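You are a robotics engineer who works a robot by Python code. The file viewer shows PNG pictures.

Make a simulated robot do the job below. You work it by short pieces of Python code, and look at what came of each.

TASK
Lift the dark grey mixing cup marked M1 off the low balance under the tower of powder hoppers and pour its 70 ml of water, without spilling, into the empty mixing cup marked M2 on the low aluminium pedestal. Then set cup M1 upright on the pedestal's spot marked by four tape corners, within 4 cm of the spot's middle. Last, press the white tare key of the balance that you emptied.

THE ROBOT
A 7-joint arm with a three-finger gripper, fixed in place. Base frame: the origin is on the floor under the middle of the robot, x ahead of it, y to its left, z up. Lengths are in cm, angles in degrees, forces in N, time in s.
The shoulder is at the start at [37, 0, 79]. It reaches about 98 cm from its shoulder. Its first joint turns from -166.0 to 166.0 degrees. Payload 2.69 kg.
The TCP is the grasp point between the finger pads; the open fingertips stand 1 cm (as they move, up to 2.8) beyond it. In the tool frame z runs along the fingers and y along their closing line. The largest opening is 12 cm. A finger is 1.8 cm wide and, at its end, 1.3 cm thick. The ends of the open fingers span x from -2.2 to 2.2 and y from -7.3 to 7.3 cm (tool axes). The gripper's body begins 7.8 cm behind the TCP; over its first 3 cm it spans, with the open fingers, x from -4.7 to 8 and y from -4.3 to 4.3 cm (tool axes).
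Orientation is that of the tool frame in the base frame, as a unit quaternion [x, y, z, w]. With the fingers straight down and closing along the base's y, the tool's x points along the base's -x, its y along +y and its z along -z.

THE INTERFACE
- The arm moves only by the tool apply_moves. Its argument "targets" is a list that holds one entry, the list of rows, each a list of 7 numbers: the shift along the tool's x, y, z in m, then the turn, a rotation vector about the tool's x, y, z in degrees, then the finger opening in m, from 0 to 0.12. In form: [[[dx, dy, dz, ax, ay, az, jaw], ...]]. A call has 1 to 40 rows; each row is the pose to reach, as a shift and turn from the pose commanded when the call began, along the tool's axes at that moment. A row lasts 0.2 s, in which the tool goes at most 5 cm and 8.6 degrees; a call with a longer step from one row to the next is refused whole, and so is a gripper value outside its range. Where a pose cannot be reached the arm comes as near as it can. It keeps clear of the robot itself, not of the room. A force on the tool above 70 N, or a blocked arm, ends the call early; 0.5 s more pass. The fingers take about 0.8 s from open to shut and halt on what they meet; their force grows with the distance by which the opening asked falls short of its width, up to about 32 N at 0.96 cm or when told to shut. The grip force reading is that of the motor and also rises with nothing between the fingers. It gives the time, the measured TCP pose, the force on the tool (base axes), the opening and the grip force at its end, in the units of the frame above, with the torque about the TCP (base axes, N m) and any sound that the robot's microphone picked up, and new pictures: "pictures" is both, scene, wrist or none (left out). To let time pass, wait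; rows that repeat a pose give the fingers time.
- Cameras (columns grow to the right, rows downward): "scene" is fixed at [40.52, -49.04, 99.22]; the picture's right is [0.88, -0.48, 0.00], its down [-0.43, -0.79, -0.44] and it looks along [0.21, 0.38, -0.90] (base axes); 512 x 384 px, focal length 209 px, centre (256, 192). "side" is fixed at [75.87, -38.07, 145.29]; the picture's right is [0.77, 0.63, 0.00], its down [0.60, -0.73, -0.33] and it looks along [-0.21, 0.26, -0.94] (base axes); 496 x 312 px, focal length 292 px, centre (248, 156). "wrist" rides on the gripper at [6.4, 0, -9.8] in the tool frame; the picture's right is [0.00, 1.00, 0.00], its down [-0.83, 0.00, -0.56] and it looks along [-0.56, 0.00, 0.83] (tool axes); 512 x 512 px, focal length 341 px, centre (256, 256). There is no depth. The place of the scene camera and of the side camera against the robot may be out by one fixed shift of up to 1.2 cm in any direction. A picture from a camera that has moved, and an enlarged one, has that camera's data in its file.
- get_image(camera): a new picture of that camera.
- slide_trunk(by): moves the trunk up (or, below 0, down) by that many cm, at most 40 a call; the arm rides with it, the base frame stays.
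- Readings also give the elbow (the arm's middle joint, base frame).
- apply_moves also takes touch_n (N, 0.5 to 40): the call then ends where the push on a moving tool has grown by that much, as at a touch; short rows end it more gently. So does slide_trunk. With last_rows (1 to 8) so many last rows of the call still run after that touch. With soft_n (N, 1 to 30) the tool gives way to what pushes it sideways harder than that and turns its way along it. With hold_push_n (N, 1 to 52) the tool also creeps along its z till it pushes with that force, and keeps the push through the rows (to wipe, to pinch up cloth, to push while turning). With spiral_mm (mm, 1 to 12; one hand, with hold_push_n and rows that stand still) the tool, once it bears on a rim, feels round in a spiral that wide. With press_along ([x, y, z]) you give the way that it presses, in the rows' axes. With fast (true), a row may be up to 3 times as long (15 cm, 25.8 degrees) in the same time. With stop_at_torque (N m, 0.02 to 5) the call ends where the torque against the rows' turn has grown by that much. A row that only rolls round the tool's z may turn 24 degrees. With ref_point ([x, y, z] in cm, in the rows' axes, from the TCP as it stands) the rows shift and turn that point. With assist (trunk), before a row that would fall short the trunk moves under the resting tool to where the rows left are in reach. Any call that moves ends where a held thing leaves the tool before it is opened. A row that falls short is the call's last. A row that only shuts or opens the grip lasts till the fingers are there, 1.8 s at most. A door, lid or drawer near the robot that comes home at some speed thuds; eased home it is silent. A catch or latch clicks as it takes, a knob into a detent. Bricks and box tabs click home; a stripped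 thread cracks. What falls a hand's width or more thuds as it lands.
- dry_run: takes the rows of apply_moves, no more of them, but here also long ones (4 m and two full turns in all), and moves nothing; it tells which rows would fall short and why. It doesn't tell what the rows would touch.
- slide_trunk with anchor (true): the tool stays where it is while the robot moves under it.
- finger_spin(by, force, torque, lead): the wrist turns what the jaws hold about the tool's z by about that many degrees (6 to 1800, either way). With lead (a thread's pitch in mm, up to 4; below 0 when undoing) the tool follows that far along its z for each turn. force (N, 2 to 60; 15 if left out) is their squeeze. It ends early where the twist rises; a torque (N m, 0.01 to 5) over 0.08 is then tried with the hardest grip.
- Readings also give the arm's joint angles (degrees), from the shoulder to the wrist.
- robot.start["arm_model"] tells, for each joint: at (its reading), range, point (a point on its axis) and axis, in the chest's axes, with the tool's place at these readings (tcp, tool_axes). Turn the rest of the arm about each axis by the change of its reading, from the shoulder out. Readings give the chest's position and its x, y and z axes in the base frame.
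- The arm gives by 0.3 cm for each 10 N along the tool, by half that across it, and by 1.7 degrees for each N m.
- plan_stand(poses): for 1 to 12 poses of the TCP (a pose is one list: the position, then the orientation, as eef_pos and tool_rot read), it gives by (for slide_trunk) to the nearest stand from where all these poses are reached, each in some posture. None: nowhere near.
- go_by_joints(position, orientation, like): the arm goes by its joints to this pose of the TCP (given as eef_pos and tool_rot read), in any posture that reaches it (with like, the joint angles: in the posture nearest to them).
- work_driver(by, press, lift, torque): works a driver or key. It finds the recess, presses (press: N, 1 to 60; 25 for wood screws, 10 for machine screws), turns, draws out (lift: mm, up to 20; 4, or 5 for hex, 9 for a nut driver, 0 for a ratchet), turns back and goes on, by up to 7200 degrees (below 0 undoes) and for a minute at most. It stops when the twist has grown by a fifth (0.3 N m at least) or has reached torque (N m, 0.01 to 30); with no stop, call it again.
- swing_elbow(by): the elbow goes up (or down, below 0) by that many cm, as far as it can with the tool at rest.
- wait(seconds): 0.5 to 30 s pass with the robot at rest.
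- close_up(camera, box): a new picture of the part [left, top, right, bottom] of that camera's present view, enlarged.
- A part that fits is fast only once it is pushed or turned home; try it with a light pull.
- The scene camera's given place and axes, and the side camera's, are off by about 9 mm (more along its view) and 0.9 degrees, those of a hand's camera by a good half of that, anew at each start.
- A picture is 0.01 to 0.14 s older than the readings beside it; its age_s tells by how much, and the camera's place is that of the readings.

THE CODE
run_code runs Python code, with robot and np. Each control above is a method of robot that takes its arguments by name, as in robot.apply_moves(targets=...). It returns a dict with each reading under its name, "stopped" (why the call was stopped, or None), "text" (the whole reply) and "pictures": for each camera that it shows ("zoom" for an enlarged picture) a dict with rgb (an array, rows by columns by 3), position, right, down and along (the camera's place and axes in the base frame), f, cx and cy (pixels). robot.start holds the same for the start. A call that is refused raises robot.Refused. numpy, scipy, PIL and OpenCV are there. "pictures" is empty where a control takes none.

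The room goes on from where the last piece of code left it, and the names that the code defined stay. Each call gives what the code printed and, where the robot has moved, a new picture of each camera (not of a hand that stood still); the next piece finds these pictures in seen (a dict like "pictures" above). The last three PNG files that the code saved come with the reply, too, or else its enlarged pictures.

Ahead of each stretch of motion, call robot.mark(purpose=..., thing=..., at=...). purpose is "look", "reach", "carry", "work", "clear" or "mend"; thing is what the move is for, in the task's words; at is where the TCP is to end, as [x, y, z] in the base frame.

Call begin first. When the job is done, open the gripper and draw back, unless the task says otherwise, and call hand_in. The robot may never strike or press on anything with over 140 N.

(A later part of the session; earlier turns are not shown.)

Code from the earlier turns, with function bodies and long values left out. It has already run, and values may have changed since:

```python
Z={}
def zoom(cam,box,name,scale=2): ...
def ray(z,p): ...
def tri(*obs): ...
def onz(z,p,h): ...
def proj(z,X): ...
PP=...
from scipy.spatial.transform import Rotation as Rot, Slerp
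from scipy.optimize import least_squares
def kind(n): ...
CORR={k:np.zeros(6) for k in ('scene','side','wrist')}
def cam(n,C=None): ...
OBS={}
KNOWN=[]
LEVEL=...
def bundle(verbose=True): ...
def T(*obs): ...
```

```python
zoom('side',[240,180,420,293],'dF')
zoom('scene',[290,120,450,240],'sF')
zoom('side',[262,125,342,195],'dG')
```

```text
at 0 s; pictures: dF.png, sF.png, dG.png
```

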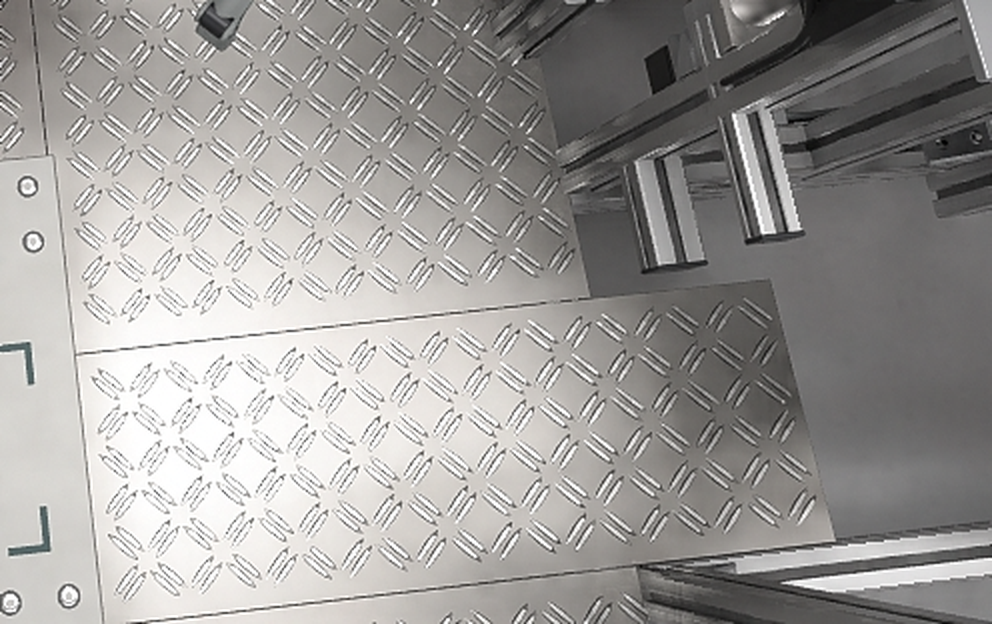

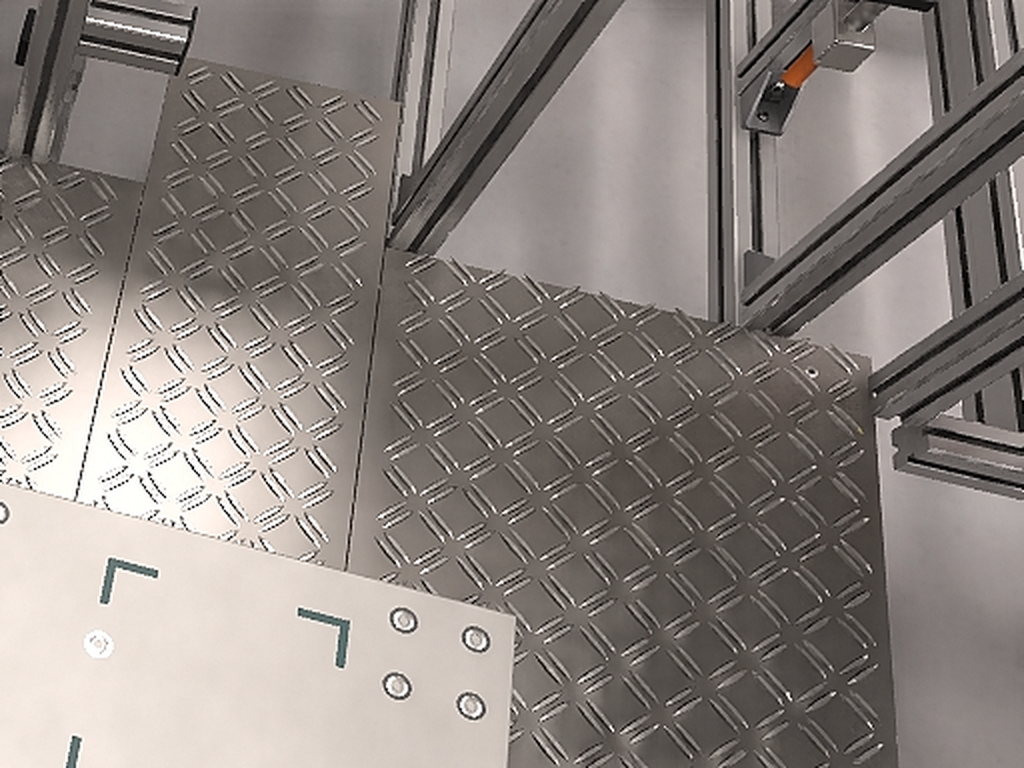

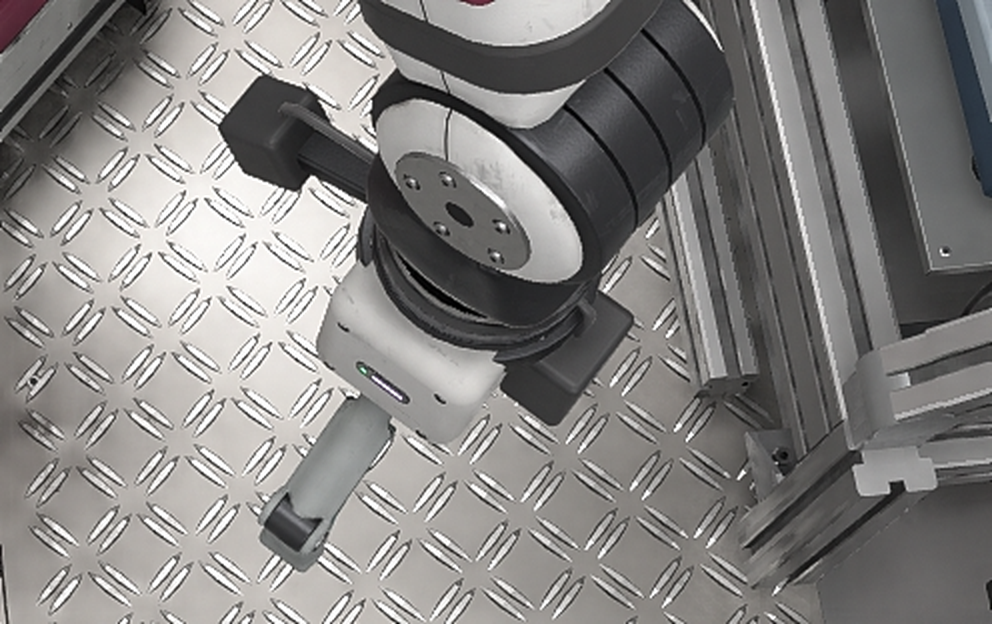

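```python
OBS['f1']=[('sF',(141,184)),('dF',(591,298)),('w0',(610,474))]
OBS['f2']=[('sF',(399,100)),('dF',(835,540)),('w0',(570,630))]
OBS['g1']=[('sG',(332,257)),('dG',(344,327))]
OBS['g2']=[('sG',(423,227)),('dG',(440,398))]
OBS['g3']=[('sG',(353,310)),('dG',(363,370))]
LEVEL+= [['f1','f2'],['g1','g2']]
for n in ('f1','f2','g1','g2','g3'): print(n,T(*OBS[n]))
r0=robot.start
R0=Rot.from_quat(r0['tool_rot']); p0=np.array(r0['eef_pos'])
# finger pad corners from the wrist camera on plane y=+-6
for p,y in [((903,376),6),((873,463),6),((864,498),6),((837,564),6),((233,440),-6),((257,518),-6),((90,603),-6),((128,692),-6),((968,745),6)]:
    o,d=ray(Z['w0'],p); o=R0.inv().apply(o-p0); d=R0.inv().apply(d)
    print(p,o+d*(y-o[1])/d[1])
EXTRA=[]
def bundle(verbose=True):
    names=list(OBS)
    X0=np.array([tri(*[(cam(c),p) for c,p in OBS[n]])[0] for n in names])
    used={c for n in names for c,p in OBS[n]}|{k[0] for k in KNOWN}|{'dG'}
    def unpack(x): return {k:x[6*i:6*i+6] for i,k in enumerate(('scene','side','wrist'))},x[18:].reshape(-1,3)
    def res(x):
        C,X=unpack(x); r=[]
        cs={n:cam(n,C) for n in used}
        for n,P in zip(names,X):
            for c,p in OBS[n]:
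                z=cs[c]; r+=list((proj(z,P)-p)/(z['f']*z.get('scale',1))/0.0009)
        for c,p,P,s in KNOWN:
            z=cs[c]; r+=list((proj(z,P)-p)/(z['f']*z.get('scale',1))*np.linalg.norm(P-z['position'])/s)
        for g in LEVEL:
            h=np.array([X[names.index(n),2] for n in g]); r+=list((h-h.mean())/0.06)
        D=dict(zip(names,X))
        for e in EXTRA: r.append(e(D,cs))
        for k,(a,b) in dict(scene=(0.55,0.8),side=(0.55,0.8),wrist=(0.3,0.3)).items():
            r+=list(C[k][:3]/a)+list(C[k][3:]/b*np.array([1,1,0.7]))
        return np.array(r)
    s=least_squares(res,np.r_[np.concatenate([CORR[k] for k in ('scene','side','wrist')]),X0.ravel()],loss='soft_l1',f_scale=2)
    C,X=unpack(s.x); CORR.update(C)
    P=dict(zip(names,X))
    print(s.cost,C)
    if verbose:
        for n in names: print(n,P[n],T(*OBS[n])[1])
    return P
def linedist(z,p,a,u):
    o,d=ray(z,p); n=np.cross(d,u); return (o-a)@n/np.linalg.norm(n)
EXTRA+=[lambda D,cs:((D['g1'][0]+D['g2'][0])/2-69.89)/0.1, lambda D,cs:(D['g1'][1]-D['g2'][1])/0.1, lambda D,cs:D['f1'][2]/0.5,
        lambda D,cs:linedist(cs['dG'],(459,213),np.array([69.86,-8.94,85.2]),np.array([0.0229,0.9997,0]))/0.2]
OBS['k1']=[('sG',(148,487)),('w0',(903,376))]
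OBS['k4']=[('sG',(232,462)),('w0',(837,564))]
EXTRA+=[lambda D,cs:(D['k1'][1]+2.92)/0.3,lambda D,cs:(D['k4'][1]+2.92)/0.3,lambda D,cs:((D['k1'][0]+D['k4'][0])/2-69.91)/0.15]
PT=bundle()
```

```text
f1 (array([106.77,   3.47,  -2.73]), [0.23, 0.2, 0.27])
f2 (array([133.72,  -0.35,  -2.56]), [0.13, 0.29, 0.23])
g1 (array([ 68.83, -12.38,  73.72]), [0.04, 0.04])
g2 (array([ 72.28, -12.37,  73.71]), [0.05, 0.05])
g3 (array([ 69.88, -12.48,  71.91]), [0.05, 0.05])
(903, 376) [2.49 6.   0.07]
(873, 463) [0.96 6.   0.07]
(864, 498) [ 0.33  6.   -0.01]
(837, 564) [-1.19  6.    0.11]
(233, 440) [-0.4  -6.    3.33]
(257, 518) [-2.6  -6.    3.57]
(90, 603) [-0.  -6.  -2.4]
(128, 692) [-1.82 -6.   -2.43]
(968, 745) [-0.92  6.   -4.05]
35.49131842011277 {'scene': array([-0.04, -0.49, -0.17,  0.36,  0.26,  1.35]), 'side': array([ 0.24,  0.11,  0.08,  0.45, -0.36,  1.35]), 'wrist': array([ 0.1 , -0.08,  0.17, -0.75,  0.04, -0.68])}
s1 [ 63.73 -24.1   26.23] [0.04, 0.03, 0.01]
s2 [ 66.55 -26.9   26.23] [0.03, 0.03, 0.01]
s3 [ 60.98 -26.92  26.23] [0.06, 0.04, 0.03]
s4 [ 63.74 -29.72  26.22] [0.02, 0.02, 0.01]
s5 [ 67.26 -36.41  26.26] [0.02, 0.02, 0.0]
t1 [ 70.83 -32.49  26.03] [0.01, 0.02, 0.01]
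t2 [ 80.48 -42.05  26.11] [0.05, 0.06, 0.02]
t3 [ 61.28 -42.06  26.06] [0.02, 0.02]
t4 [ 70.87 -51.68  26.06] [0.01, 0.01]
c1 [ 63.73 -21.16  26.03] [0.05, 0.04, 0.05]
c2 [ 88.94 -46.21  26.03] [0.08, 0.03, 0.08]
c3 [ 38.76 -46.36  26.04] [0.03, 0.03]
s6 [ 83.14 -43.43  26.22] [0.03, 0.01, 0.02]
s7 [ 85.93 -46.19  26.23] [0.01, 0.02, 0.01]
s8 [ 80.34 -46.23  26.22] [0.01, 0.01]
s9 [ 83.18 -49.03  26.24] [0.01, 0.01]
s10 [ 44.42 -43.42  26.22] [0.03, 0.03]
s11 [ 47.25 -46.28  26.22] [0.0, 0.0]
s12 [ 41.63 -46.3   26.23] [0.0, 0.0]
s13 [ 44.43 -49.08  26.22] [0.01, 0.01]
s14 [ 63.8  -62.79  26.22] [0.01, 0.01]
s15 [ 66.61 -65.62  26.23] [0.03, 0.03]
s16 [ 61.05 -65.61  26.23] [0.01, 0.01]
s17 [ 63.81 -68.39  26.23] [0.02, 0.02]
m2 b1 [ 58.23 -43.9   27.29] [0.02, 0.02]
m2 b2 [ 48.63 -50.53  27.35] [0.06, 0.06]
m2 b3 [ 55.33 -59.97  28.2 ] [0.04, 0.04]
tare [71.6  54.16 22.59] [0.01, 0.01]
onoff [69.27 51.89 22.52] [0.0, 0.0]
panFL [71.43 47.88 24.75] [0.05, 0.05]
panFR [84.06 35.31 24.75] [0.07, 0.07]
label [88.13 43.66 27.78] [0.0, 0.0]
pscrew [63.64 50.36 16.23] [0.0, 0.0]
r1 [76.51 43.59 46.68] [0.02, 0.02]
r2 [82.02 39.26 46.73] [0.01, 0.01]
r3 [79.84 41.63 47.4 ] [0.01, 0.01]
r4 [85.71 40.38 47.41] [0.03, 0.03]
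r5 [76.63 46.71 47.41] [0.01, 0.01]
pscrew2 [83.82 30.27 16.23] [0.06, 0.04, 0.09]
cap [87.86 16.44 20.67] [0.1, 0.1, 0.15]
f1 [105.26   2.45  -0.24] [0.19, 0.14, 0.17]
f2 [131.53  -1.21  -0.25] [0.22, 0.21, 0.21]
g1 [ 68.21 -12.96  74.17] [0.0, 0.0]
g2 [ 71.56 -12.96  74.16] [0.0, 0.0]
g3 [ 69.23 -13.07  72.41] [0.01, 0.01]
k1 [67.67 -2.82 60.64] [0.07, 0.07]
k4 [72.18 -2.58 60.17] [0.02, 0.02]
at 0 s; pictures: none, as the robot has not moved
```

```python
zoom('scene',[212,34,276,90],'sM1')
zoom('side',[358,88,418,140],'dM1')
zoom('scene',[272,244,352,308],'sM2')
```

```text
at 0 s; pictures: sM1.png, dM1.png, sM2.png
```

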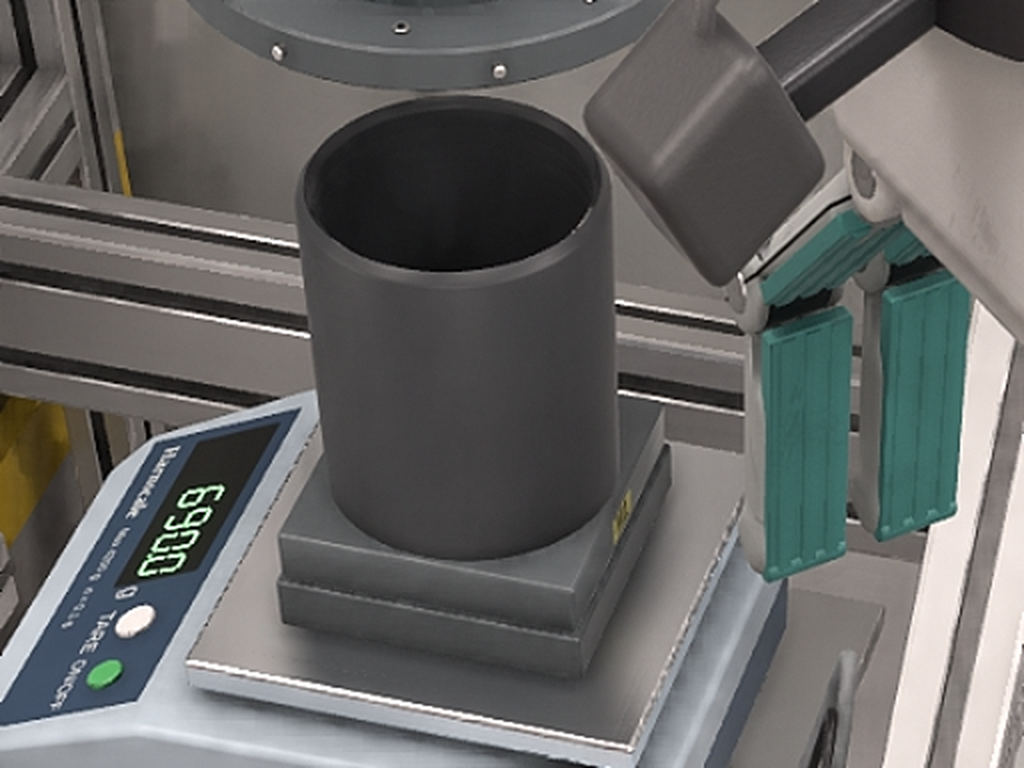

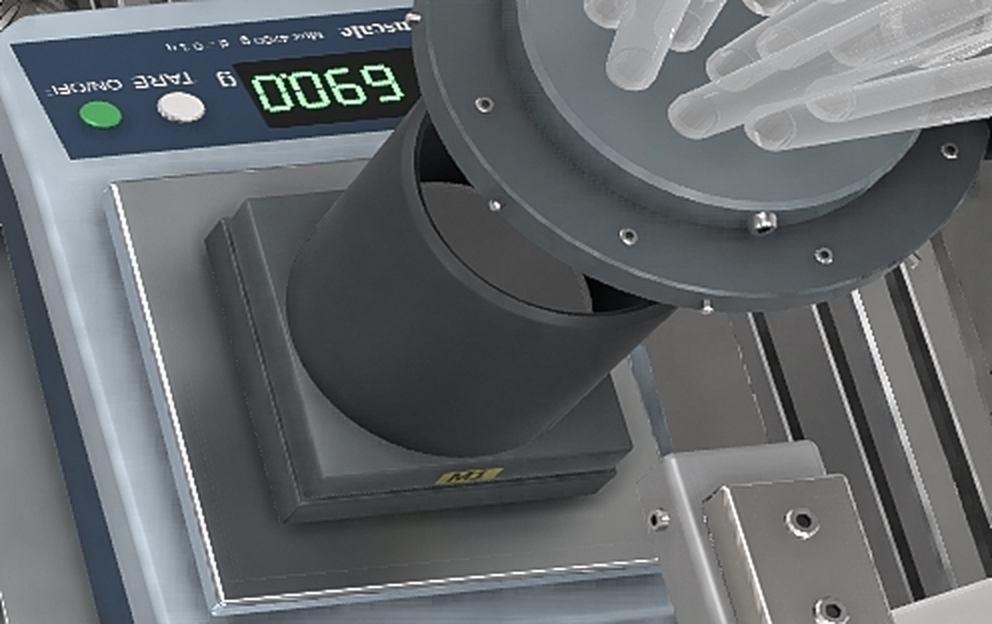

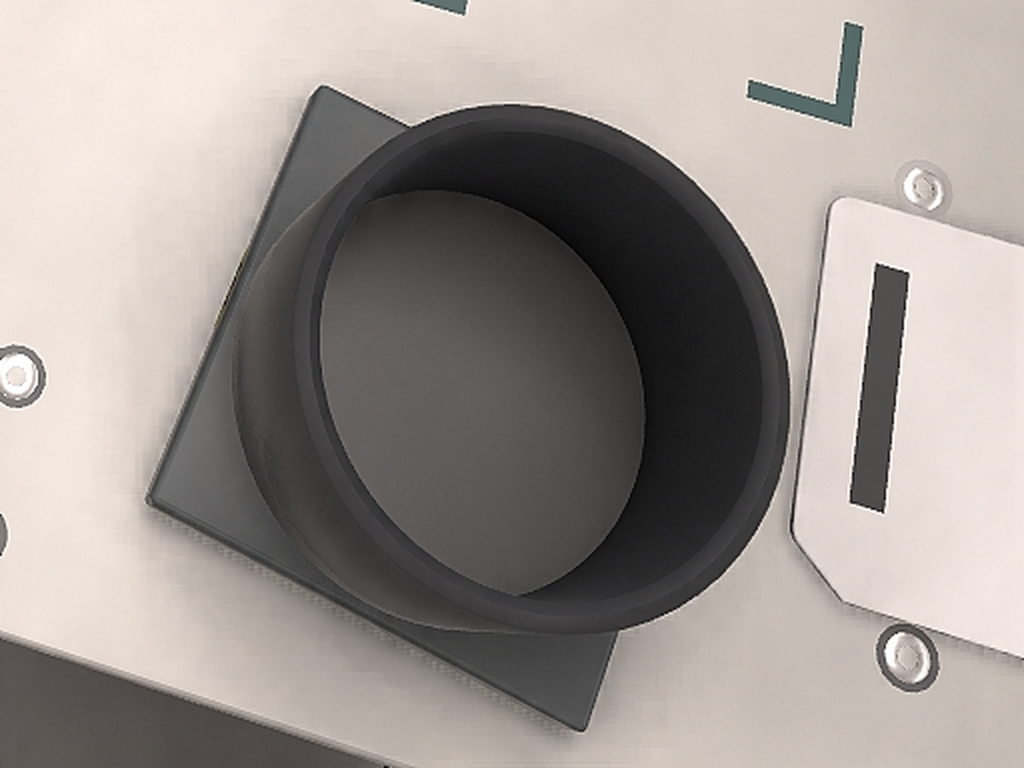

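```python
def fitcirc(obs,x0,fixz=None):
    def res(x):
        h=x[2] if fixz is None else fixz
        return [np.linalg.norm(onz(cam(c),p,h)[:2]-x[:2])-x[3] for c,ps in obs for p in ps]
    s=least_squares(res,x0); return s.x,np.abs(s.fun).max()
print('M1 inner rim',fitcirc([('sM1',[(310,196),(330,234),(380,262),(450,272),(520,261),(577,229),(598,182),(560,129),(460,106),(360,135)]),('dM1',[(415,155),(425,205),(465,262),(520,297),(590,313),(640,308)])],[83,47,41,5]))
print('M1 foot',fitcirc([('sM1',[(331,490),(350,524),(400,552),(470,562),(540,548),(595,516),(619,475)]),('dM1',[(287,300),(298,355),(340,411),(400,446),(470,457),(520,446)])],[83,47,28,5]))
print('M1 outer rim',fitcirc([('sM1',[(297,205),(450,289),(611,195),(380,279),(530,275)]),('dM1',[(401,170),(412,215),(455,273),(520,313),(585,328)])],[83,47,41,5]))
for n,p,q in [('top FL',(279,535),(246,200)),('top FR',(575,591),(324,478)),('top BR',(664,408),(629,451)),('low FL',(277,580),(221,221)),('low FR',(581,640),(303,501)),('bot FR',(582,677),(283,524)),('bot FL',(281,622),(205,243))]:
    print(n,*T(('sM1',p),('dM1',q)))
print('M2 outer rim',fitcirc([('sM2',[(510,104),(620,130),(720,210),(775,315),(789,410),(760,530),(680,610),(570,633),(410,126),(294,330)]),('dP',[(170,335),(185,283),(225,246),(190,395),(255,424),(280,238)])],[56,-52,41,5]))
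print('M2 inner rim',fitcirc([('sM2',[(319,335),(345,455),(420,552),(520,597),(660,578),(740,505),(763,400),(700,225),(520,133),(365,202)]),('dP',[(181,335),(340,325),(255,409),(270,250)])],[56,-52,41,5]))
print('M2 floor',fitcirc([('sM2',[(370,200),(430,190),(520,213),(600,290),(645,410),(620,520),(540,590)]),('dP',[(217,330),(232,283),(275,255),(235,380),(280,406)])],[56,-52,30,5]))
for n,p,q in [('b1',(322,88),(388,248)),('b2',(149,499),(222,235)),('b3',(584,730),(193,414))]:
    print(n,*T(('sM2',p),('dP',q)))
print('ring low',fitcirc([('sM1',[(200,12),(260,58),(340,83),(420,90),(520,82),(600,55)])],[84,48,46,8],46.0))
print('ring top',fitcirc([('sB',[(367,128),(380,155),(460,177),(530,155),(552,122)]),('dA',[(412,90),(425,155),(470,218),(560,273),(660,290),(760,262),(815,200),(440,5)])],[84,48,47,8]))
print('water',[onz(cam('dM1'),p,30) for p in [(422,182),(465,185),(583,275),(592,305)]])
```

```text
M1 inner rim (array([83.95, 47.7 , 38.63,  4.9 ]), np.float64(0.22267752452971834))
M1 foot (array([83.96, 47.9 , 28.55,  5.55]), np.float64(0.0762970087259216))
M1 outer rim (array([83.97, 47.95, 38.34,  5.47]), np.float64(0.07620806438811112))
top FL [75.8  47.77 28.58] [0.0, 0.0]
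top FR [84.02 39.67 28.56] [0.03, 0.03]
top BR [92.1  47.77 28.37] [0.03, 0.03]
low FL [75.5  47.66 26.92] [0.06, 0.06]
low FR [84.08 39.58 26.65] [0.1, 0.1]
bot FR [84.02 39.29 25.29] [0.01, 0.01]
bot FL [75.5 47.8 25.1] [0.1, 0.1]
M2 outer rim (array([ 56.74, -51.96,  37.78,   5.51]), np.float64(0.09586234572449914))
M2 inner rim (array([ 56.74, -51.98,  37.62,   4.89]), np.float64(0.30035764271224785))
M2 floor (array([ 56.64, -51.92,  28.61,   4.9 ]), np.float64(0.2116327626340464))
b1 [ 58.16 -44.    27.66] [0.02, 0.02]
b2 [ 48.66 -50.56  27.41] [0.05, 0.05]
b3 [ 55.28 -59.98  27.93] [0.02, 0.02]
ring low (array([ 84.19,  48.13, -61.45,   8.53]), np.float64(0.0542203107953565))
ring top (array([84.35, 48.09, 47.13,  8.78]), np.float64(0.21795556517056802))
water [array([80.46, 51.49, 30.  ]), array([81.76, 52.38, 30.  ]), array([87.02, 51.83, 30.  ]), array([87.89, 50.95, 30.  ])]
at 0 s; pictures: none, as the robot has not moved
```

```python
zoom('side',[330,0,496,125],'dH')
zoom('scene',[180,0,300,60],'sH')
zoom('side',[150,20,350,200],'dR')
```

```text
at 0 s; pictures: dH.png, sH.png, dR.png
```

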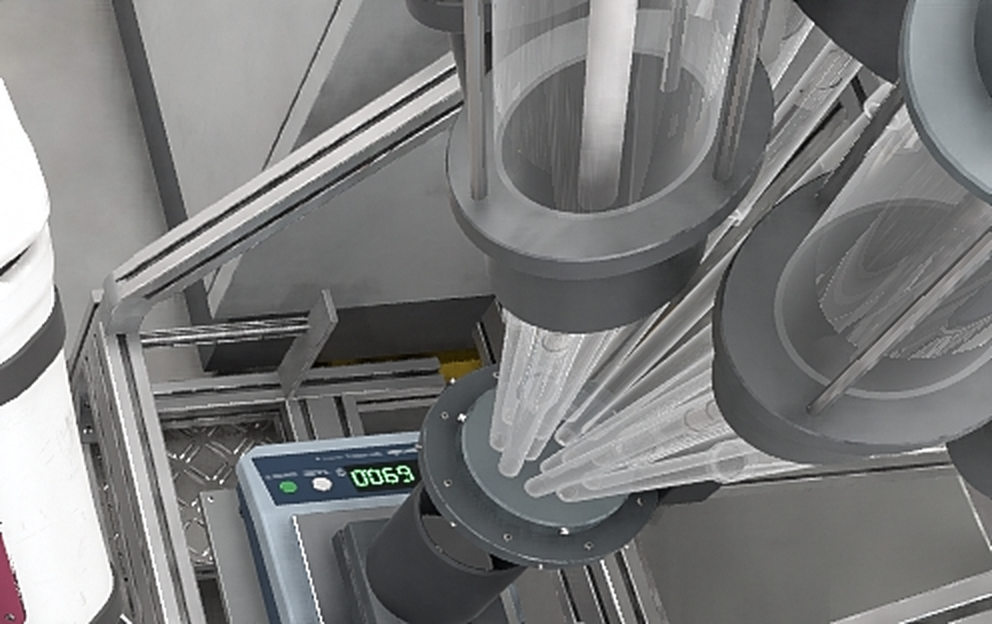

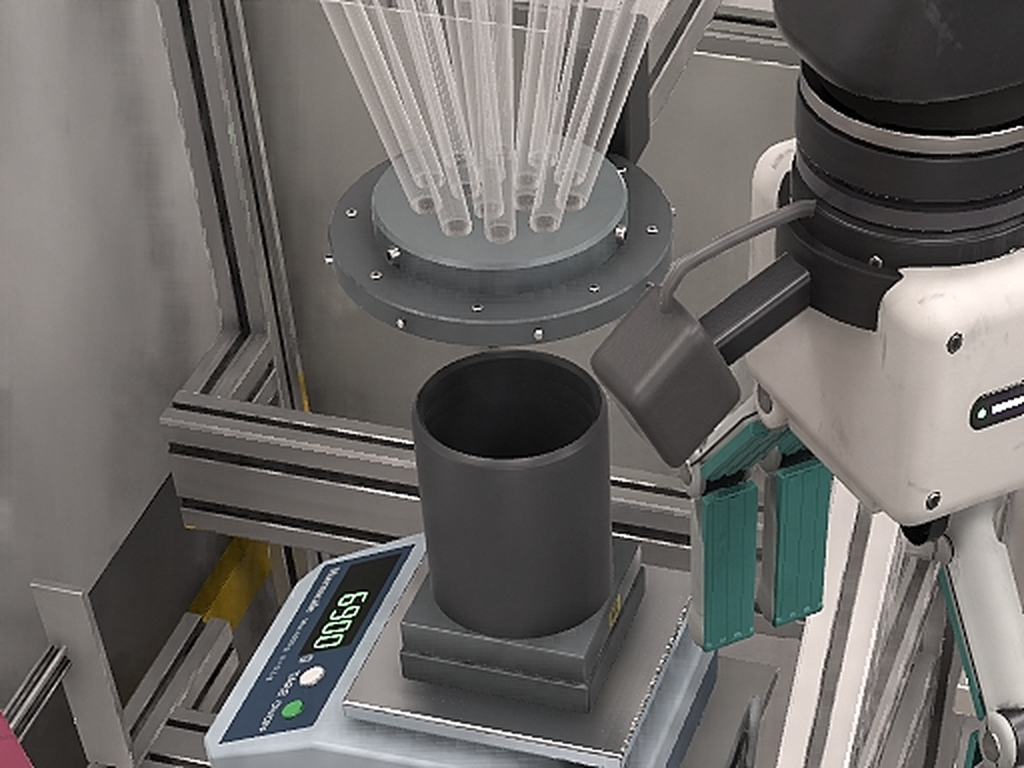

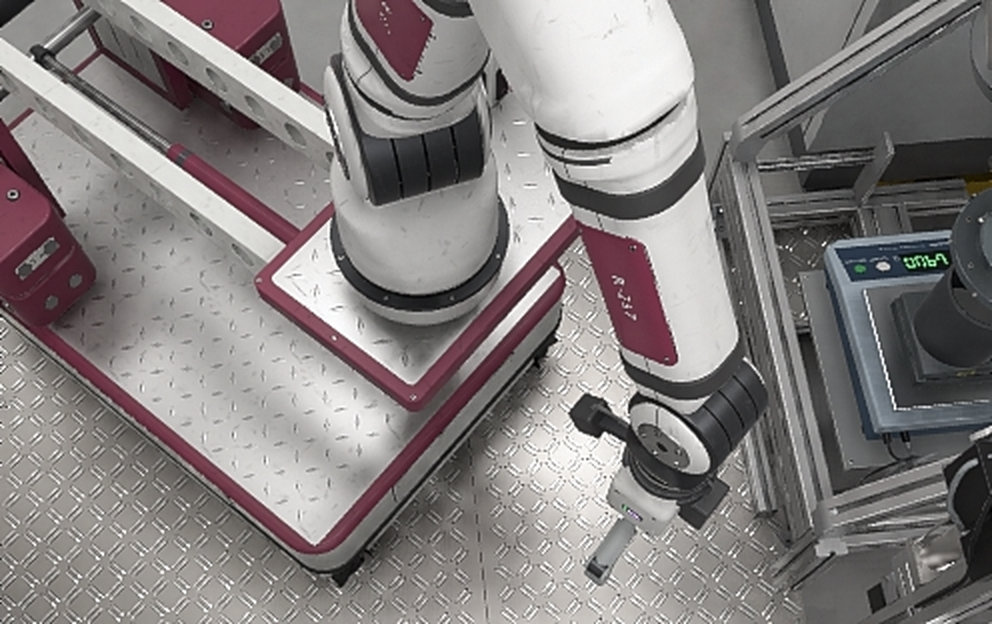

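```python
AX=np.array([84.2,48.0])
for h in (70,75,80,85,90,95,100):
    a,_=fitcirc([('dH',[(447,165),(470,228),(540,263),(640,253),(720,205),(772,110)])],[77,35,h,6],h)
    b,_=fitcirc([('dH',[(723,310),(750,235),(800,185),(760,405),(850,445),(940,437)])],[90,35,h,6],h)
    print(h,a[[0,1,3]],b[[0,1,3]],np.linalg.norm(a[:2]-AX).round(1),np.linalg.norm(b[:2]-AX).round(1),np.degrees(np.arctan2(*(a[:2]-AX)[::-1])).round(),np.degrees(np.arctan2(*(b[:2]-AX)[::-1])).round())
print('tube feet',[T(('sH',p),('dA',q)) for p,q in [((456,224),(561,122)),((500,231),(607,158)),((545,220),(664,165)),((424,204),(543,77))]])
print('platform screw',T(('sC',(225,401)),('dR',(413,397))))
print('platform far corner',onz(cam('sB'),(112,270),62))
Z['s0']=dict(robot.start['pictures']['scene']);Z['d0']=dict(robot.start['pictures']['side'])
print('cart corner',T(('s0',(221,233)),('dR',(311,551))))
print('cart far corner',onz(cam('dR'),(563,280),22))
print('right strut foot',T(('sC',(652,237)),('dG',(900,381))))
print('left strut foot',onz(cam('dD'),(225,215),25))
print('rail',onz(cam('dD'),(240,270),21),onz(cam('dG'),(850,350),21),onz(cam('sC'),(120,170),21),onz(cam('sC'),(620,275),21))
print('post top screw',T(('sG',(657,8)),('dC',(786,395))))
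for p in [(742,440),(841,428),(668,185),(655,85),(730,77)]: print(' top',onz(cam('dC'),p,77))
print('stub',T(('sG',(590,575)),('dF',(746,241))),T(('sC',(964,328)),('dF',(643,271))))
print('black box',T(('sG',(472,120)),('dC',(668,365))))
```

```text
70 [ 78383.78 -53040.66  94606.52] [-82380.59 -81898.18 116259.6 ] 94600.4 116256.7 -34.0 -135.0
75 [71.89 46.69 10.87] [91.8  43.74  8.72] 12.4 8.7 -174.0 -29.0
80 [72.17 40.63 10.09] [90.64 37.89  8.09] 14.1 12.0 -148.0 -58.0
85 [72.44 34.56  9.3 ] [89.47 32.04  7.46] 17.9 16.8 -131.0 -72.0
90 [72.72 28.49  8.51] [88.31 26.19  6.83] 22.6 22.2 -120.0 -79.0
95 [73.   22.43  7.73] [87.15 20.33  6.2 ] 27.9 27.8 -114.0 -84.0
100 [73.28 16.36  6.94] [85.99 14.48  5.56] 33.5 33.6 -109.0 -87.0
tube feet [(array([81.97, 46.02, 48.22]), [1.04, 1.04]), (array([84.54, 46.6 , 47.1 ]), [0.97, 0.97]), (array([87.04, 47.62, 46.81]), [0.42, 0.42]), (array([80.32, 46.33, 49.4 ]), [0.88, 0.88])]
platform screw (array([ 46.58, -12.2 ,  58.94]), [0.01, 0.01])
platform far corner [46.31 15.54 62.  ]
cart corner (array([ 38.78, -25.71,  25.16]), [0.12, 0.12])
cart far corner [38.54 24.96 22.  ]
right strut foot (array([85.16, 18.05, 26.25]), [0.05, 0.05])
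left strut foot [44.18 58.31 25.  ]
rail [47.48 57.49 21.  ] [82.75 20.35 21.  ] [53.77 50.69 21.  ] [84.13 20.53 21.  ]
post top screw (array([101.36,   8.39,  66.41]), [0.02, 0.02])
 top [97.32 -0.96 77.  ]
 top [100.51   2.35  77.  ]
 top [88.68  7.89 77.  ]
 top [85.61 12.15 77.  ]
 top [88.24 14.85 77.  ]
stub (array([102.32,   0.66,  40.71]), [0.49, 0.49]) (array([101.75,   0.04,  24.6 ]), [0.63, 0.63])
black box (array([95.72, 10.22, 61.74]), [2.07, 2.07])
at 0 s; pictures: none, as the robot has not moved
```

```python
def onplane(z,p,a,n):
    o,d=ray(z,p); return o+d*((np.array(a)-o)@n)/(d@n)
vd=np.r_[AX-np.array([40.5,-49]),0];vd/=np.linalg.norm(vd); lf=np.array([-vd[1],vd[0],0])
for p in [(424,204),(420,185),(335,0),(574,200),(578,180),(657,0)]:
    q=onplane(cam('sH'),p,np.r_[AX,0],vd); print(p,((q-np.r_[AX,0])@lf).round(2),q[2].round(2))
for p in [(424,204),(456,224),(500,231),(545,220),(574,200)]:
    q=onz(cam('sH'),p,49.6); print(q,np.linalg.norm(q[:2]-AX).round(2),np.degrees(np.arctan2(*(q[:2]-AX)[::-1])).round())
for p in [(543,77),(561,122),(607,158),(664,165)]:
    q=onz(cam('dA'),p,49.6); print('d',q,np.linalg.norm(q[:2]-AX).round(2),np.degrees(np.arctan2(*(q[:2]-AX)[::-1])).round())
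zoom('side',[366,0,466,80],'dH2')
zoom('side',[400,20,496,115],'dH3')
```

```text
(424, 204) 3.77 48.36
(420, 185) 3.87 49.19
(335, 0) 6.93 56.69
(574, 200) -3.89 48.23
(578, 180) -4.13 49.09
(657, 0) -8.17 56.17
[79.77 47.08 49.6 ] 4.52 -168.0
[80.38 44.68 49.6 ] 5.06 -139.0
[82.   43.06 49.6 ] 5.4 -114.0
[84.38 42.86 49.6 ] 5.14 -88.0
[86.46 43.77 49.6 ] 4.79 -62.0
d [80.95 45.4  49.6 ] 4.16 -141.0
d [82.63 43.94 49.6 ] 4.35 -111.0
d [84.98 43.62 49.6 ] 4.45 -80.0
d [86.99 44.83 49.6 ] 4.23 -49.0
at 0 s; pictures: dH2.png, dH3.png
```

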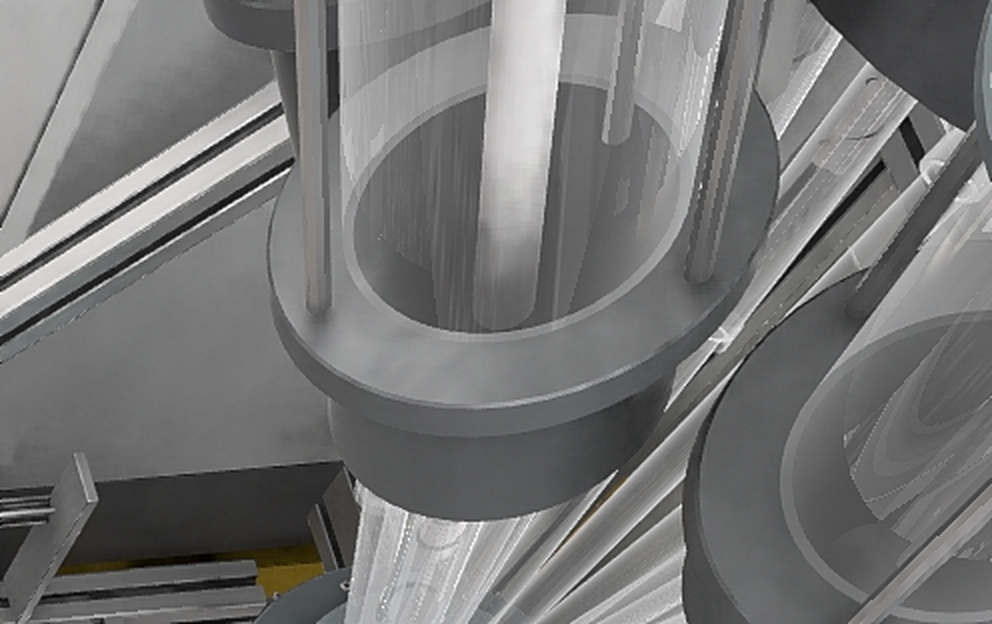

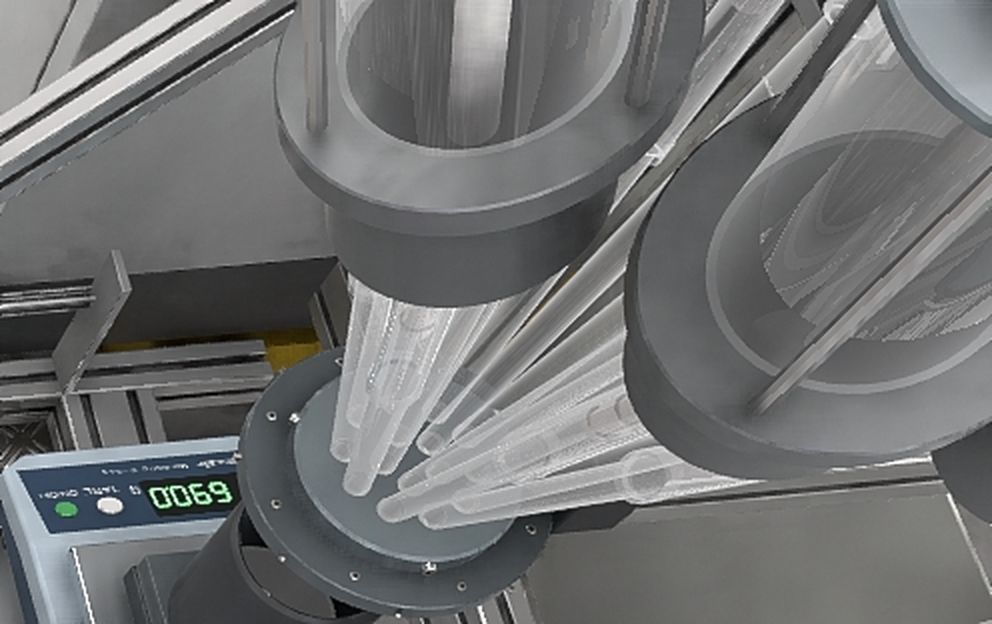

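```python
for h in (92,95,98,101):
    a,e=fitcirc([('dH2',[(271,250),(290,320),(360,385),(460,406),(580,385),(690,318),(760,230),(777,160),(755,90),(600,15),(450,35),(298,165)])],[77,25,h,6],h)
    b,e2=fitcirc([('dH3',[(707,270),(730,340),(790,385),(860,394),(960,372),(735,200),(800,150),(900,130)])],[88,25,h,5],h)
    print(h,a[[0,1,3]],b[[0,1,3]],e.round(2),e2.round(2),np.linalg.norm(a[:2]-AX).round(1),np.linalg.norm(b[:2]-AX).round(1),np.degrees(np.arctan2(*(a[:2]-AX)[::-1])).round(),np.degrees(np.arctan2(*(b[:2]-AX)[::-1])).round())
for h in (86,88,90,92,94):
    print(h,fitcirc([('dH2',[(331,440),(370,490),(470,521),(560,502),(630,456),(665,405)])],[77,25,h,4],h)[0])
AM=robot.start['arm_model']; Q0=np.array(AM['at']); JP=np.array(AM['point']); JA=np.array(AM['axis']); JR=np.array(AM['range'])
TA=np.array(AM['tool_axes']).T
def fk(q,chest):
    R=np.eye(3);t=np.zeros(3);pts=[];axs=[]
    for i in range(7):
        pts.append(R@JP[i]+t); axs.append(R@JA[i])
        Ri=Rot.from_rotvec(JA[i]/np.linalg.norm(JA[i])*np.radians(q[i]-Q0[i])).as_matrix()
        t=t+R@(JP[i]-Ri@JP[i]); R=R@Ri
    return R@np.array(AM['tcp'])+t+chest,Rot.from_matrix(R@TA),np.array(pts)+chest,np.array(axs)
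CH=np.array(robot.start['chest position'])
def ik(p,R,q0,chest,w=0.002):
    def res(q):
        a,b,_,_=fk(q,chest); return np.r_[a-p,(b*R.inv()).as_rotvec()*30,(q-q0)*w]
    s=least_squares(res,np.clip(q0,JR[:,0]+.1,JR[:,1]-.1),bounds=(JR[:,0],JR[:,1])); return s.x,np.linalg.norm(s.fun[:6])
def ori(head,pitch):
    # camera underneath; fingers along heading, pitched down
    return Rot.from_euler('z',head,degrees=True)*Rot.from_euler('y',90+pitch,degrees=True)
def cone(P):
    P=np.atleast_2d(P); r=np.linalg.norm(P[:,:2]-AX,axis=1); z=P[:,2]
    def seg(a,b):
        a=np.array(a);b=np.array(b);X=np.c_[r,z]; t=np.clip((X-a)@(b-a)/((b-a)@(b-a)),0,1); return np.linalg.norm(X-a-t[:,None]*(b-a),axis=1)
    d=np.min([seg((0,46),(9,46)),seg((9,46),(9,47.4)),seg((5.2,49.6),(31,89)),seg((31,89),(35,90)),seg((35,90),(37,96)),seg((37,96),(37,130))],0)
    inside=(z>49.6)&(r<np.minimum(5.2+(z-49.6)*0.655,37))
    return np.where(inside,-d,d)
def armpts(q,chest):
    p,R,J,A=fk(q,chest)
    top=J[4]-A[4]*11
    return np.vstack([np.linspace(J[1],J[3],12),np.linspace(J[3],J[4],5),np.linspace(top,J[5],12),np.linspace(J[5],J[6],3)])
for dz in (0,-8):
  for pitch in (0,10,15,20,30):
    ch=CH+[0,0,dz]
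    q,e=ik(np.array([84,47.9,33.5]),ori(45,pitch),np.array([-45,85,0,90,0,-70,0.]),ch)
    print(dz,pitch,q,round(e,2),'elbow',fk(q,ch)[2][3],'clear',cone(armpts(q,ch)).min().round(1))
print('start clear',cone(armpts(Q0,CH)).min())
print(robot.plan_stand(poses=[[84,47.9,33.5,*ori(45,15).as_quat()],[70.9,-42.1,33,*ori(-45,15).as_quat()],[71.6,54.2,24,*ori(57,50).as_quat()]])['text'])
```

```text
92 [74.12 25.95  7.46] [88.38 25.28  5.23] 1.52 0.93 24.2 23.1 -115.0 -80.0
95 [74.21 22.31  7.03] [87.65 21.68  4.93] 1.44 0.87 27.6 26.5 -111.0 -83.0
98 [74.3  18.68  6.6 ] [86.92 18.09  4.63] 1.35 0.82 30.9 30.0 -109.0 -85.0
101 [74.4  15.05  6.17] [86.19 14.49  4.33] 1.26 0.77 34.4 33.6 -107.0 -87.0
86 [75.74 26.53 86.    5.95]
88 [75.74 24.33 86.18  5.74]
90 [75.73 22.14 90.    5.54]
92 [75.73 19.95 91.94  5.33]
94 [75.73 17.76 94.    5.13]
0 0 [-45.6  100.6    0.43  76.44   0.53 -86.98  -0.41] 0.0 elbow [63.54 27.04 68.03] clear 6.9
0 10 [-45.58  94.35   0.43  83.7    0.63 -77.99  -0.41] 0.0 elbow [64.22 27.73 72.21] clear 3.9
0 15 [-45.57  91.44   0.42  86.36   0.68 -72.75  -0.42] 0.0 elbow [64.43 27.94 74.19] clear 2.5
0 20 [-45.57  88.68   0.41  88.41   0.74 -67.03  -0.43] 0.0 elbow [64.56 28.07 76.08] clear 1.3
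0 30 [-45.6   83.71   0.35  90.66   0.87 -54.32  -0.44] 0.0 elbow [64.62 28.16 79.49] clear -0.8
-8 0 [-45.57  88.45   0.43  91.     0.6  -89.39  -0.38] 0.0 elbow [64.57 28.08 68.23] clear 5.7
-8 10 [-45.56  82.56   0.43  96.42   0.7  -78.93  -0.39] 0.0 elbow [64.62 28.13 72.29] clear 3.4
-8 15 [-45.56  79.75   0.42  98.32   0.75 -73.01  -0.4 ] 0.0 elbow [64.54 28.05 74.21] clear 2.4
-8 20 [-45.57  77.08   0.4   99.65   0.81 -66.67  -0.41] 0.0 elbow [64.41 27.92 76.05] clear 1.5
-8 30 [-45.61  72.28   0.32 100.61   0.94 -52.83  -0.43] 0.0 elbow [63.99 27.54 79.29] clear 0.0
start clear 22.86182943712994
by: 0.0
at 0 s; pictures: scene, wrist, side
```

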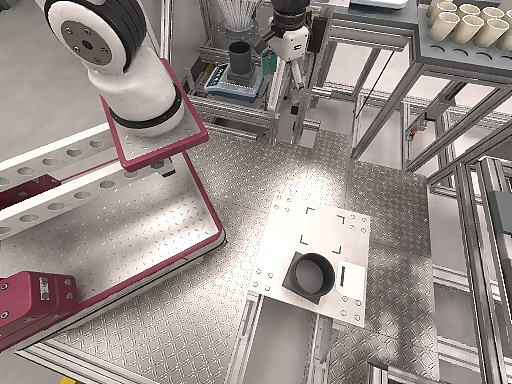

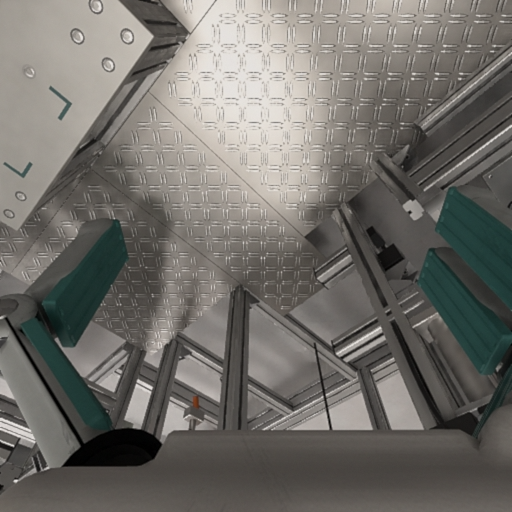

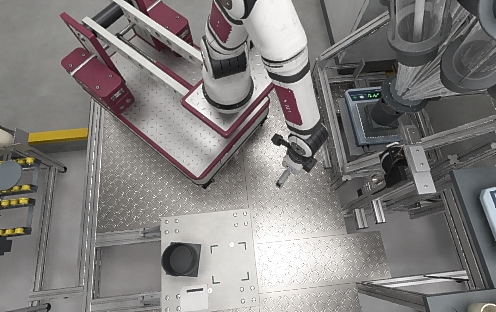

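```python
def fittilt(c,ps,dist,n0):
    z=cam(c); pc=np.mean(ps,0)
    def f(x):
        o,d=ray(z,x[:2]); C=o+d*dist; n=np.array([x[2],x[3],1]);n/=np.linalg.norm(n); return C,n
    def res(x):
        C,n=f(x); return [np.linalg.norm(onplane(z,p,C,n)-C)-x[4] for p in ps]
    s=least_squares(res,[*pc,*n0,7]); C,n=f(s.x); return C,n,s.x[4],np.abs(s.fun).max(),s.x[:2]
for c,ps,n0 in [('dH2',[(271,250),(290,320),(360,385),(460,406),(580,385),(690,318),(760,230),(777,160),(755,90),(600,15),(450,35),(298,165)],(-.2,-.3)),
             ('dH2',[(343,240),(370,305),(470,342),(580,318),(660,255),(690,180),(660,105),(560,73),(450,95),(375,160)],(-.2,-.3)),
             ('dH3',[(707,270),(730,340),(790,385),(860,394),(960,372),(735,200),(800,150),(900,130)],(.1,-.3))]:
    C,n,r,e,pc=fittilt(c,ps,90,n0)
    print('az',np.degrees(np.arctan2(n[1],n[0])).round(),'tilt',np.degrees(np.arccos(n[2])).round(),r.round(2),e.round(2),pc)
    o,d=ray(cam(c),pc)
    for D in (75,80,85,90,95,100):
        C=o+d*D; print('   ',C,'r',np.linalg.norm(C[:2]-AX).round(1),'az',np.degrees(np.arctan2(*(C[:2]-AX)[::-1])).round(),'size',(r*D/90).round(1),'axis at z49.6',C-n*(C[2]-49.6)/n[2])
def rows_for(poses,jaws,pc,Rc):
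    out=[]
    for (p,R),j in zip(poses,jaws):
        out.append([*(Rc.inv().apply(np.array(p)-pc)/100),*np.degrees((Rc.inv()*R).as_rotvec()),j])
    return [[[float(v) for v in r] for r in out]]
d=robot.dry_run(targets=rows_for([([72,20,50],ori(40,30)),([72,36,37],ori(45,15)),([84,47.9,33.5],ori(45,15))],[.12]*3,p0,R0))
print({k:v for k,v in d.items() if k!='pictures'})
```

```text
az -133.0 tilt 28.0 6.92 0.12 [511.33 206.6 ]
    [74.3  20.53 96.24] r 29.2 az -110.0 size 5.8 axis at z49.6 [91.51 39.08 49.6 ]
    [74.21 24.37 93.05] r 25.7 az -113.0 size 6.2 axis at z49.6 [90.24 41.66 49.6 ]
    [74.11 28.22 89.85] r 22.2 az -117.0 size 6.5 axis at z49.6 [88.96 44.23 49.6 ]
    [74.02 32.07 86.66] r 18.9 az -123.0 size 6.9 axis at z49.6 [87.69 46.81 49.6 ]
    [73.92 35.91 83.47] r 15.9 az -130.0 size 7.3 axis at z49.6 [86.42 49.39 49.6 ]
    [73.83 39.76 80.28] r 13.2 az -142.0 size 7.7 axis at z49.6 [85.15 51.96 49.6 ]
az -133.0 tilt 29.0 4.77 0.09 [511.22 206.11]
    [74.29 20.53 96.25] r 29.2 az -110.0 size 4.0 axis at z49.6 [91.82 39.01 49.6 ]
    [74.2  24.38 93.05] r 25.7 az -113.0 size 4.2 axis at z49.6 [90.53 41.6  49.6 ]
    [74.1  28.23 89.86] r 22.2 az -117.0 size 4.5 axis at z49.6 [89.23 44.18 49.6 ]
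    [74.   32.07 86.67] r 18.9 az -123.0 size 4.8 axis at z49.6 [87.94 46.76 49.6 ]
    [73.91 35.92 83.48] r 15.9 az -130.0 size 5.0 axis at z49.6 [86.64 49.34 49.6 ]
    [73.81 39.77 80.28] r 13.3 az -142.0 size 5.3 axis at z49.6 [85.35 51.92 49.6 ]
az -115.0 tilt 25.0 4.94 0.06 [871.6  261.99]
    [87.32 19.83 96.79] r 28.3 az -84.0 size 4.1 axis at z49.6 [96.79 40.14 49.6 ]
    [88.09 23.63 93.64] r 24.7 az -81.0 size 4.4 axis at z49.6 [96.93 42.59 49.6 ]
    [88.86 27.43 90.48] r 21.1 az -77.0 size 4.7 axis at z49.6 [97.07 45.03 49.6 ]
    [89.63 31.23 87.32] r 17.6 az -72.0 size 4.9 axis at z49.6 [97.2  47.47 49.6 ]
    [90.41 35.03 84.17] r 14.4 az -64.0 size 5.2 axis at z49.6 [97.34 49.91 49.6 ]
    [91.18 38.83 81.01] r 11.5 az -53.0 size 5.5 axis at z49.6 [97.48 52.35 49.6 ]
{'stopped': None, 'text': 'would fall short: row 1, 2, 3 (row 1: joint 4 at its end (1 is at the shoulder); short by 24.2 cm and 55.0 degrees; another posture of the arm reaches the last pose; with assist the robot looks for a place from which the rows are in reach)', 'would fall short': 'row 1, 2, 3 (row 1: joint 4 at its end (1 is at the shoulder); short by 24.2 cm and 55.0 degrees; another posture of the arm reaches the last pose; with assist the robot looks for a place from which the rows are in reach)'}
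at 0 s; pictures: scene, wrist, side
```

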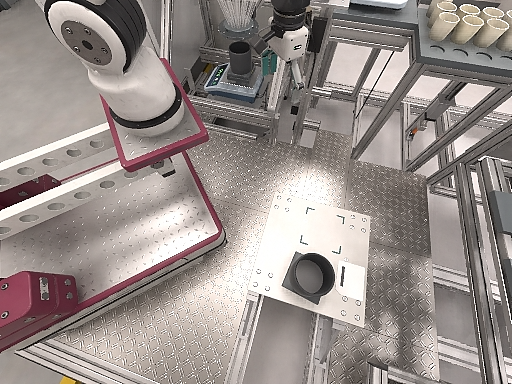

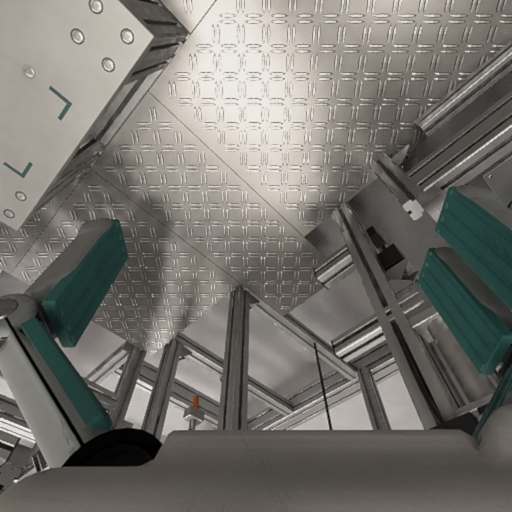

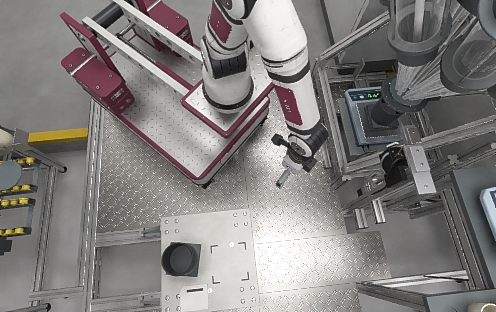

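```python
tl=lambda X:R0.inv().apply(np.array(X)-p0)
for h in (70,72,73,74,75,76,77):
    print(h,'box',[tl(onz(cam('dG'),p,h)) for p in [(632,317),(577,395),(553,424)]],'cam',[tl(onz(cam('dG'),p,h)) for p in [(221,125),(262,75)]])
for p in [(63,272),(105,222),(130,348),(170,298),(448,182),(430,315),(425,150)]:
    print(p,[tl(onplane(cam('sG'),p,p0+[0,y,0],np.array([0,1.,0]))) for y in (-1.6,1.6)])
for p in [(365,555),(412,545),(340,665),(380,660),(345,385),(310,400)]:
    print('thumb',p,[tl(onplane(cam('sG'),p,p0+[x,0,0],np.array([1.,0,0]))) for x in (-0.9,0.9)])
print('knuckle',tl(T(('sG',(398,552)),('dG',(287,530)))[0]))
zoom('scene',[246,0,326,96],'sG2')
```

```text
70 box [array([-4.36,  3.14, -8.48]), array([-4.49,  0.08, -8.49]), array([-4.45, -1.11, -8.49])] cam [array([ 9.05,  0.3 , -8.46]), array([ 9.09,  2.44, -8.46])]
72 box [array([ -4.4 ,   2.3 , -10.48]), array([ -4.52,  -0.68, -10.49]), array([ -4.48,  -1.84, -10.49])] cam [array([  8.66,  -0.47, -10.46]), array([  8.69,   1.62, -10.46])]
73 box [array([ -4.41,   1.87, -11.49]), array([ -4.53,  -1.06, -11.49]), array([ -4.5 ,  -2.2 , -11.49])] cam [array([  8.46,  -0.85, -11.46]), array([  8.5 ,   1.21, -11.46])]
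74 box [array([ -4.43,   1.45, -12.49]), array([ -4.55,  -1.44, -12.49]), array([ -4.52,  -2.57, -12.49])] cam [array([  8.26,  -1.23, -12.47]), array([  8.3 ,   0.79, -12.46])]
75 box [array([ -4.45,   1.03, -13.49]), array([ -4.57,  -1.82, -13.49]), array([ -4.53,  -2.93, -13.49])] cam [array([  8.06,  -1.62, -13.47]), array([  8.1 ,   0.38, -13.46])]
76 box [array([ -4.47,   0.61, -14.49]), array([ -4.58,  -2.2 , -14.49]), array([ -4.55,  -3.29, -14.5 ])] cam [array([  7.86,  -2.  , -14.47]), array([  7.9 ,  -0.03, -14.46])]
77 box [array([ -4.48,   0.19, -15.49]), array([ -4.6 ,  -2.58, -15.49]), array([ -4.56,  -3.66, -15.5 ])] cam [array([  7.66,  -2.38, -15.47]), array([  7.7 ,  -0.44, -15.47])]
(63, 272) [array([  9.71,  -1.57, -13.15]), array([  8.1 ,   1.62, -11.21])]
(105, 222) [array([  8.29,  -1.57, -14.13]), array([  6.56,   1.62, -12.28])]
(130, 348) [array([  7.39,  -1.58, -10.3 ]), array([ 5.59,  1.62, -8.13])]
(170, 298) [array([  5.97,  -1.58, -11.42]), array([ 4.06,  1.62, -9.34])]
(448, 182) [array([ -4.38,  -1.58, -12.18]), array([ -7.16,   1.62, -10.17])]
(430, 315) [array([-4.77, -1.58, -7.97]), array([-7.59,  1.61, -5.61])]
(425, 150) [array([ -3.18,  -1.57, -13.35]), array([ -5.87,   1.62, -11.43])]
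thumb (365, 555) [array([ 0.91, -7.23, -4.29]), array([-0.9 , -5.13, -2.22])]
thumb (412, 545) [array([ 0.91, -9.49, -6.18]), array([-0.89, -7.54, -4.23])]
thumb (340, 665) [array([ 0.9 , -7.  ,  0.65]), array([-0.91, -4.89,  3.04])]
thumb (380, 660) [array([ 0.9 , -9.18, -1.24]), array([-0.9 , -7.2 ,  1.02])]
thumb (345, 385) [array([ 0.92, -4.61, -8.85]), array([-0.89, -2.34, -7.08])]
thumb (310, 400) [array([ 0.91, -2.82, -7.36]), array([-0.89, -0.43, -5.49])]
knuckle [-0.04 -7.68 -4.42]
at 0 s; pictures: sG2.png
```

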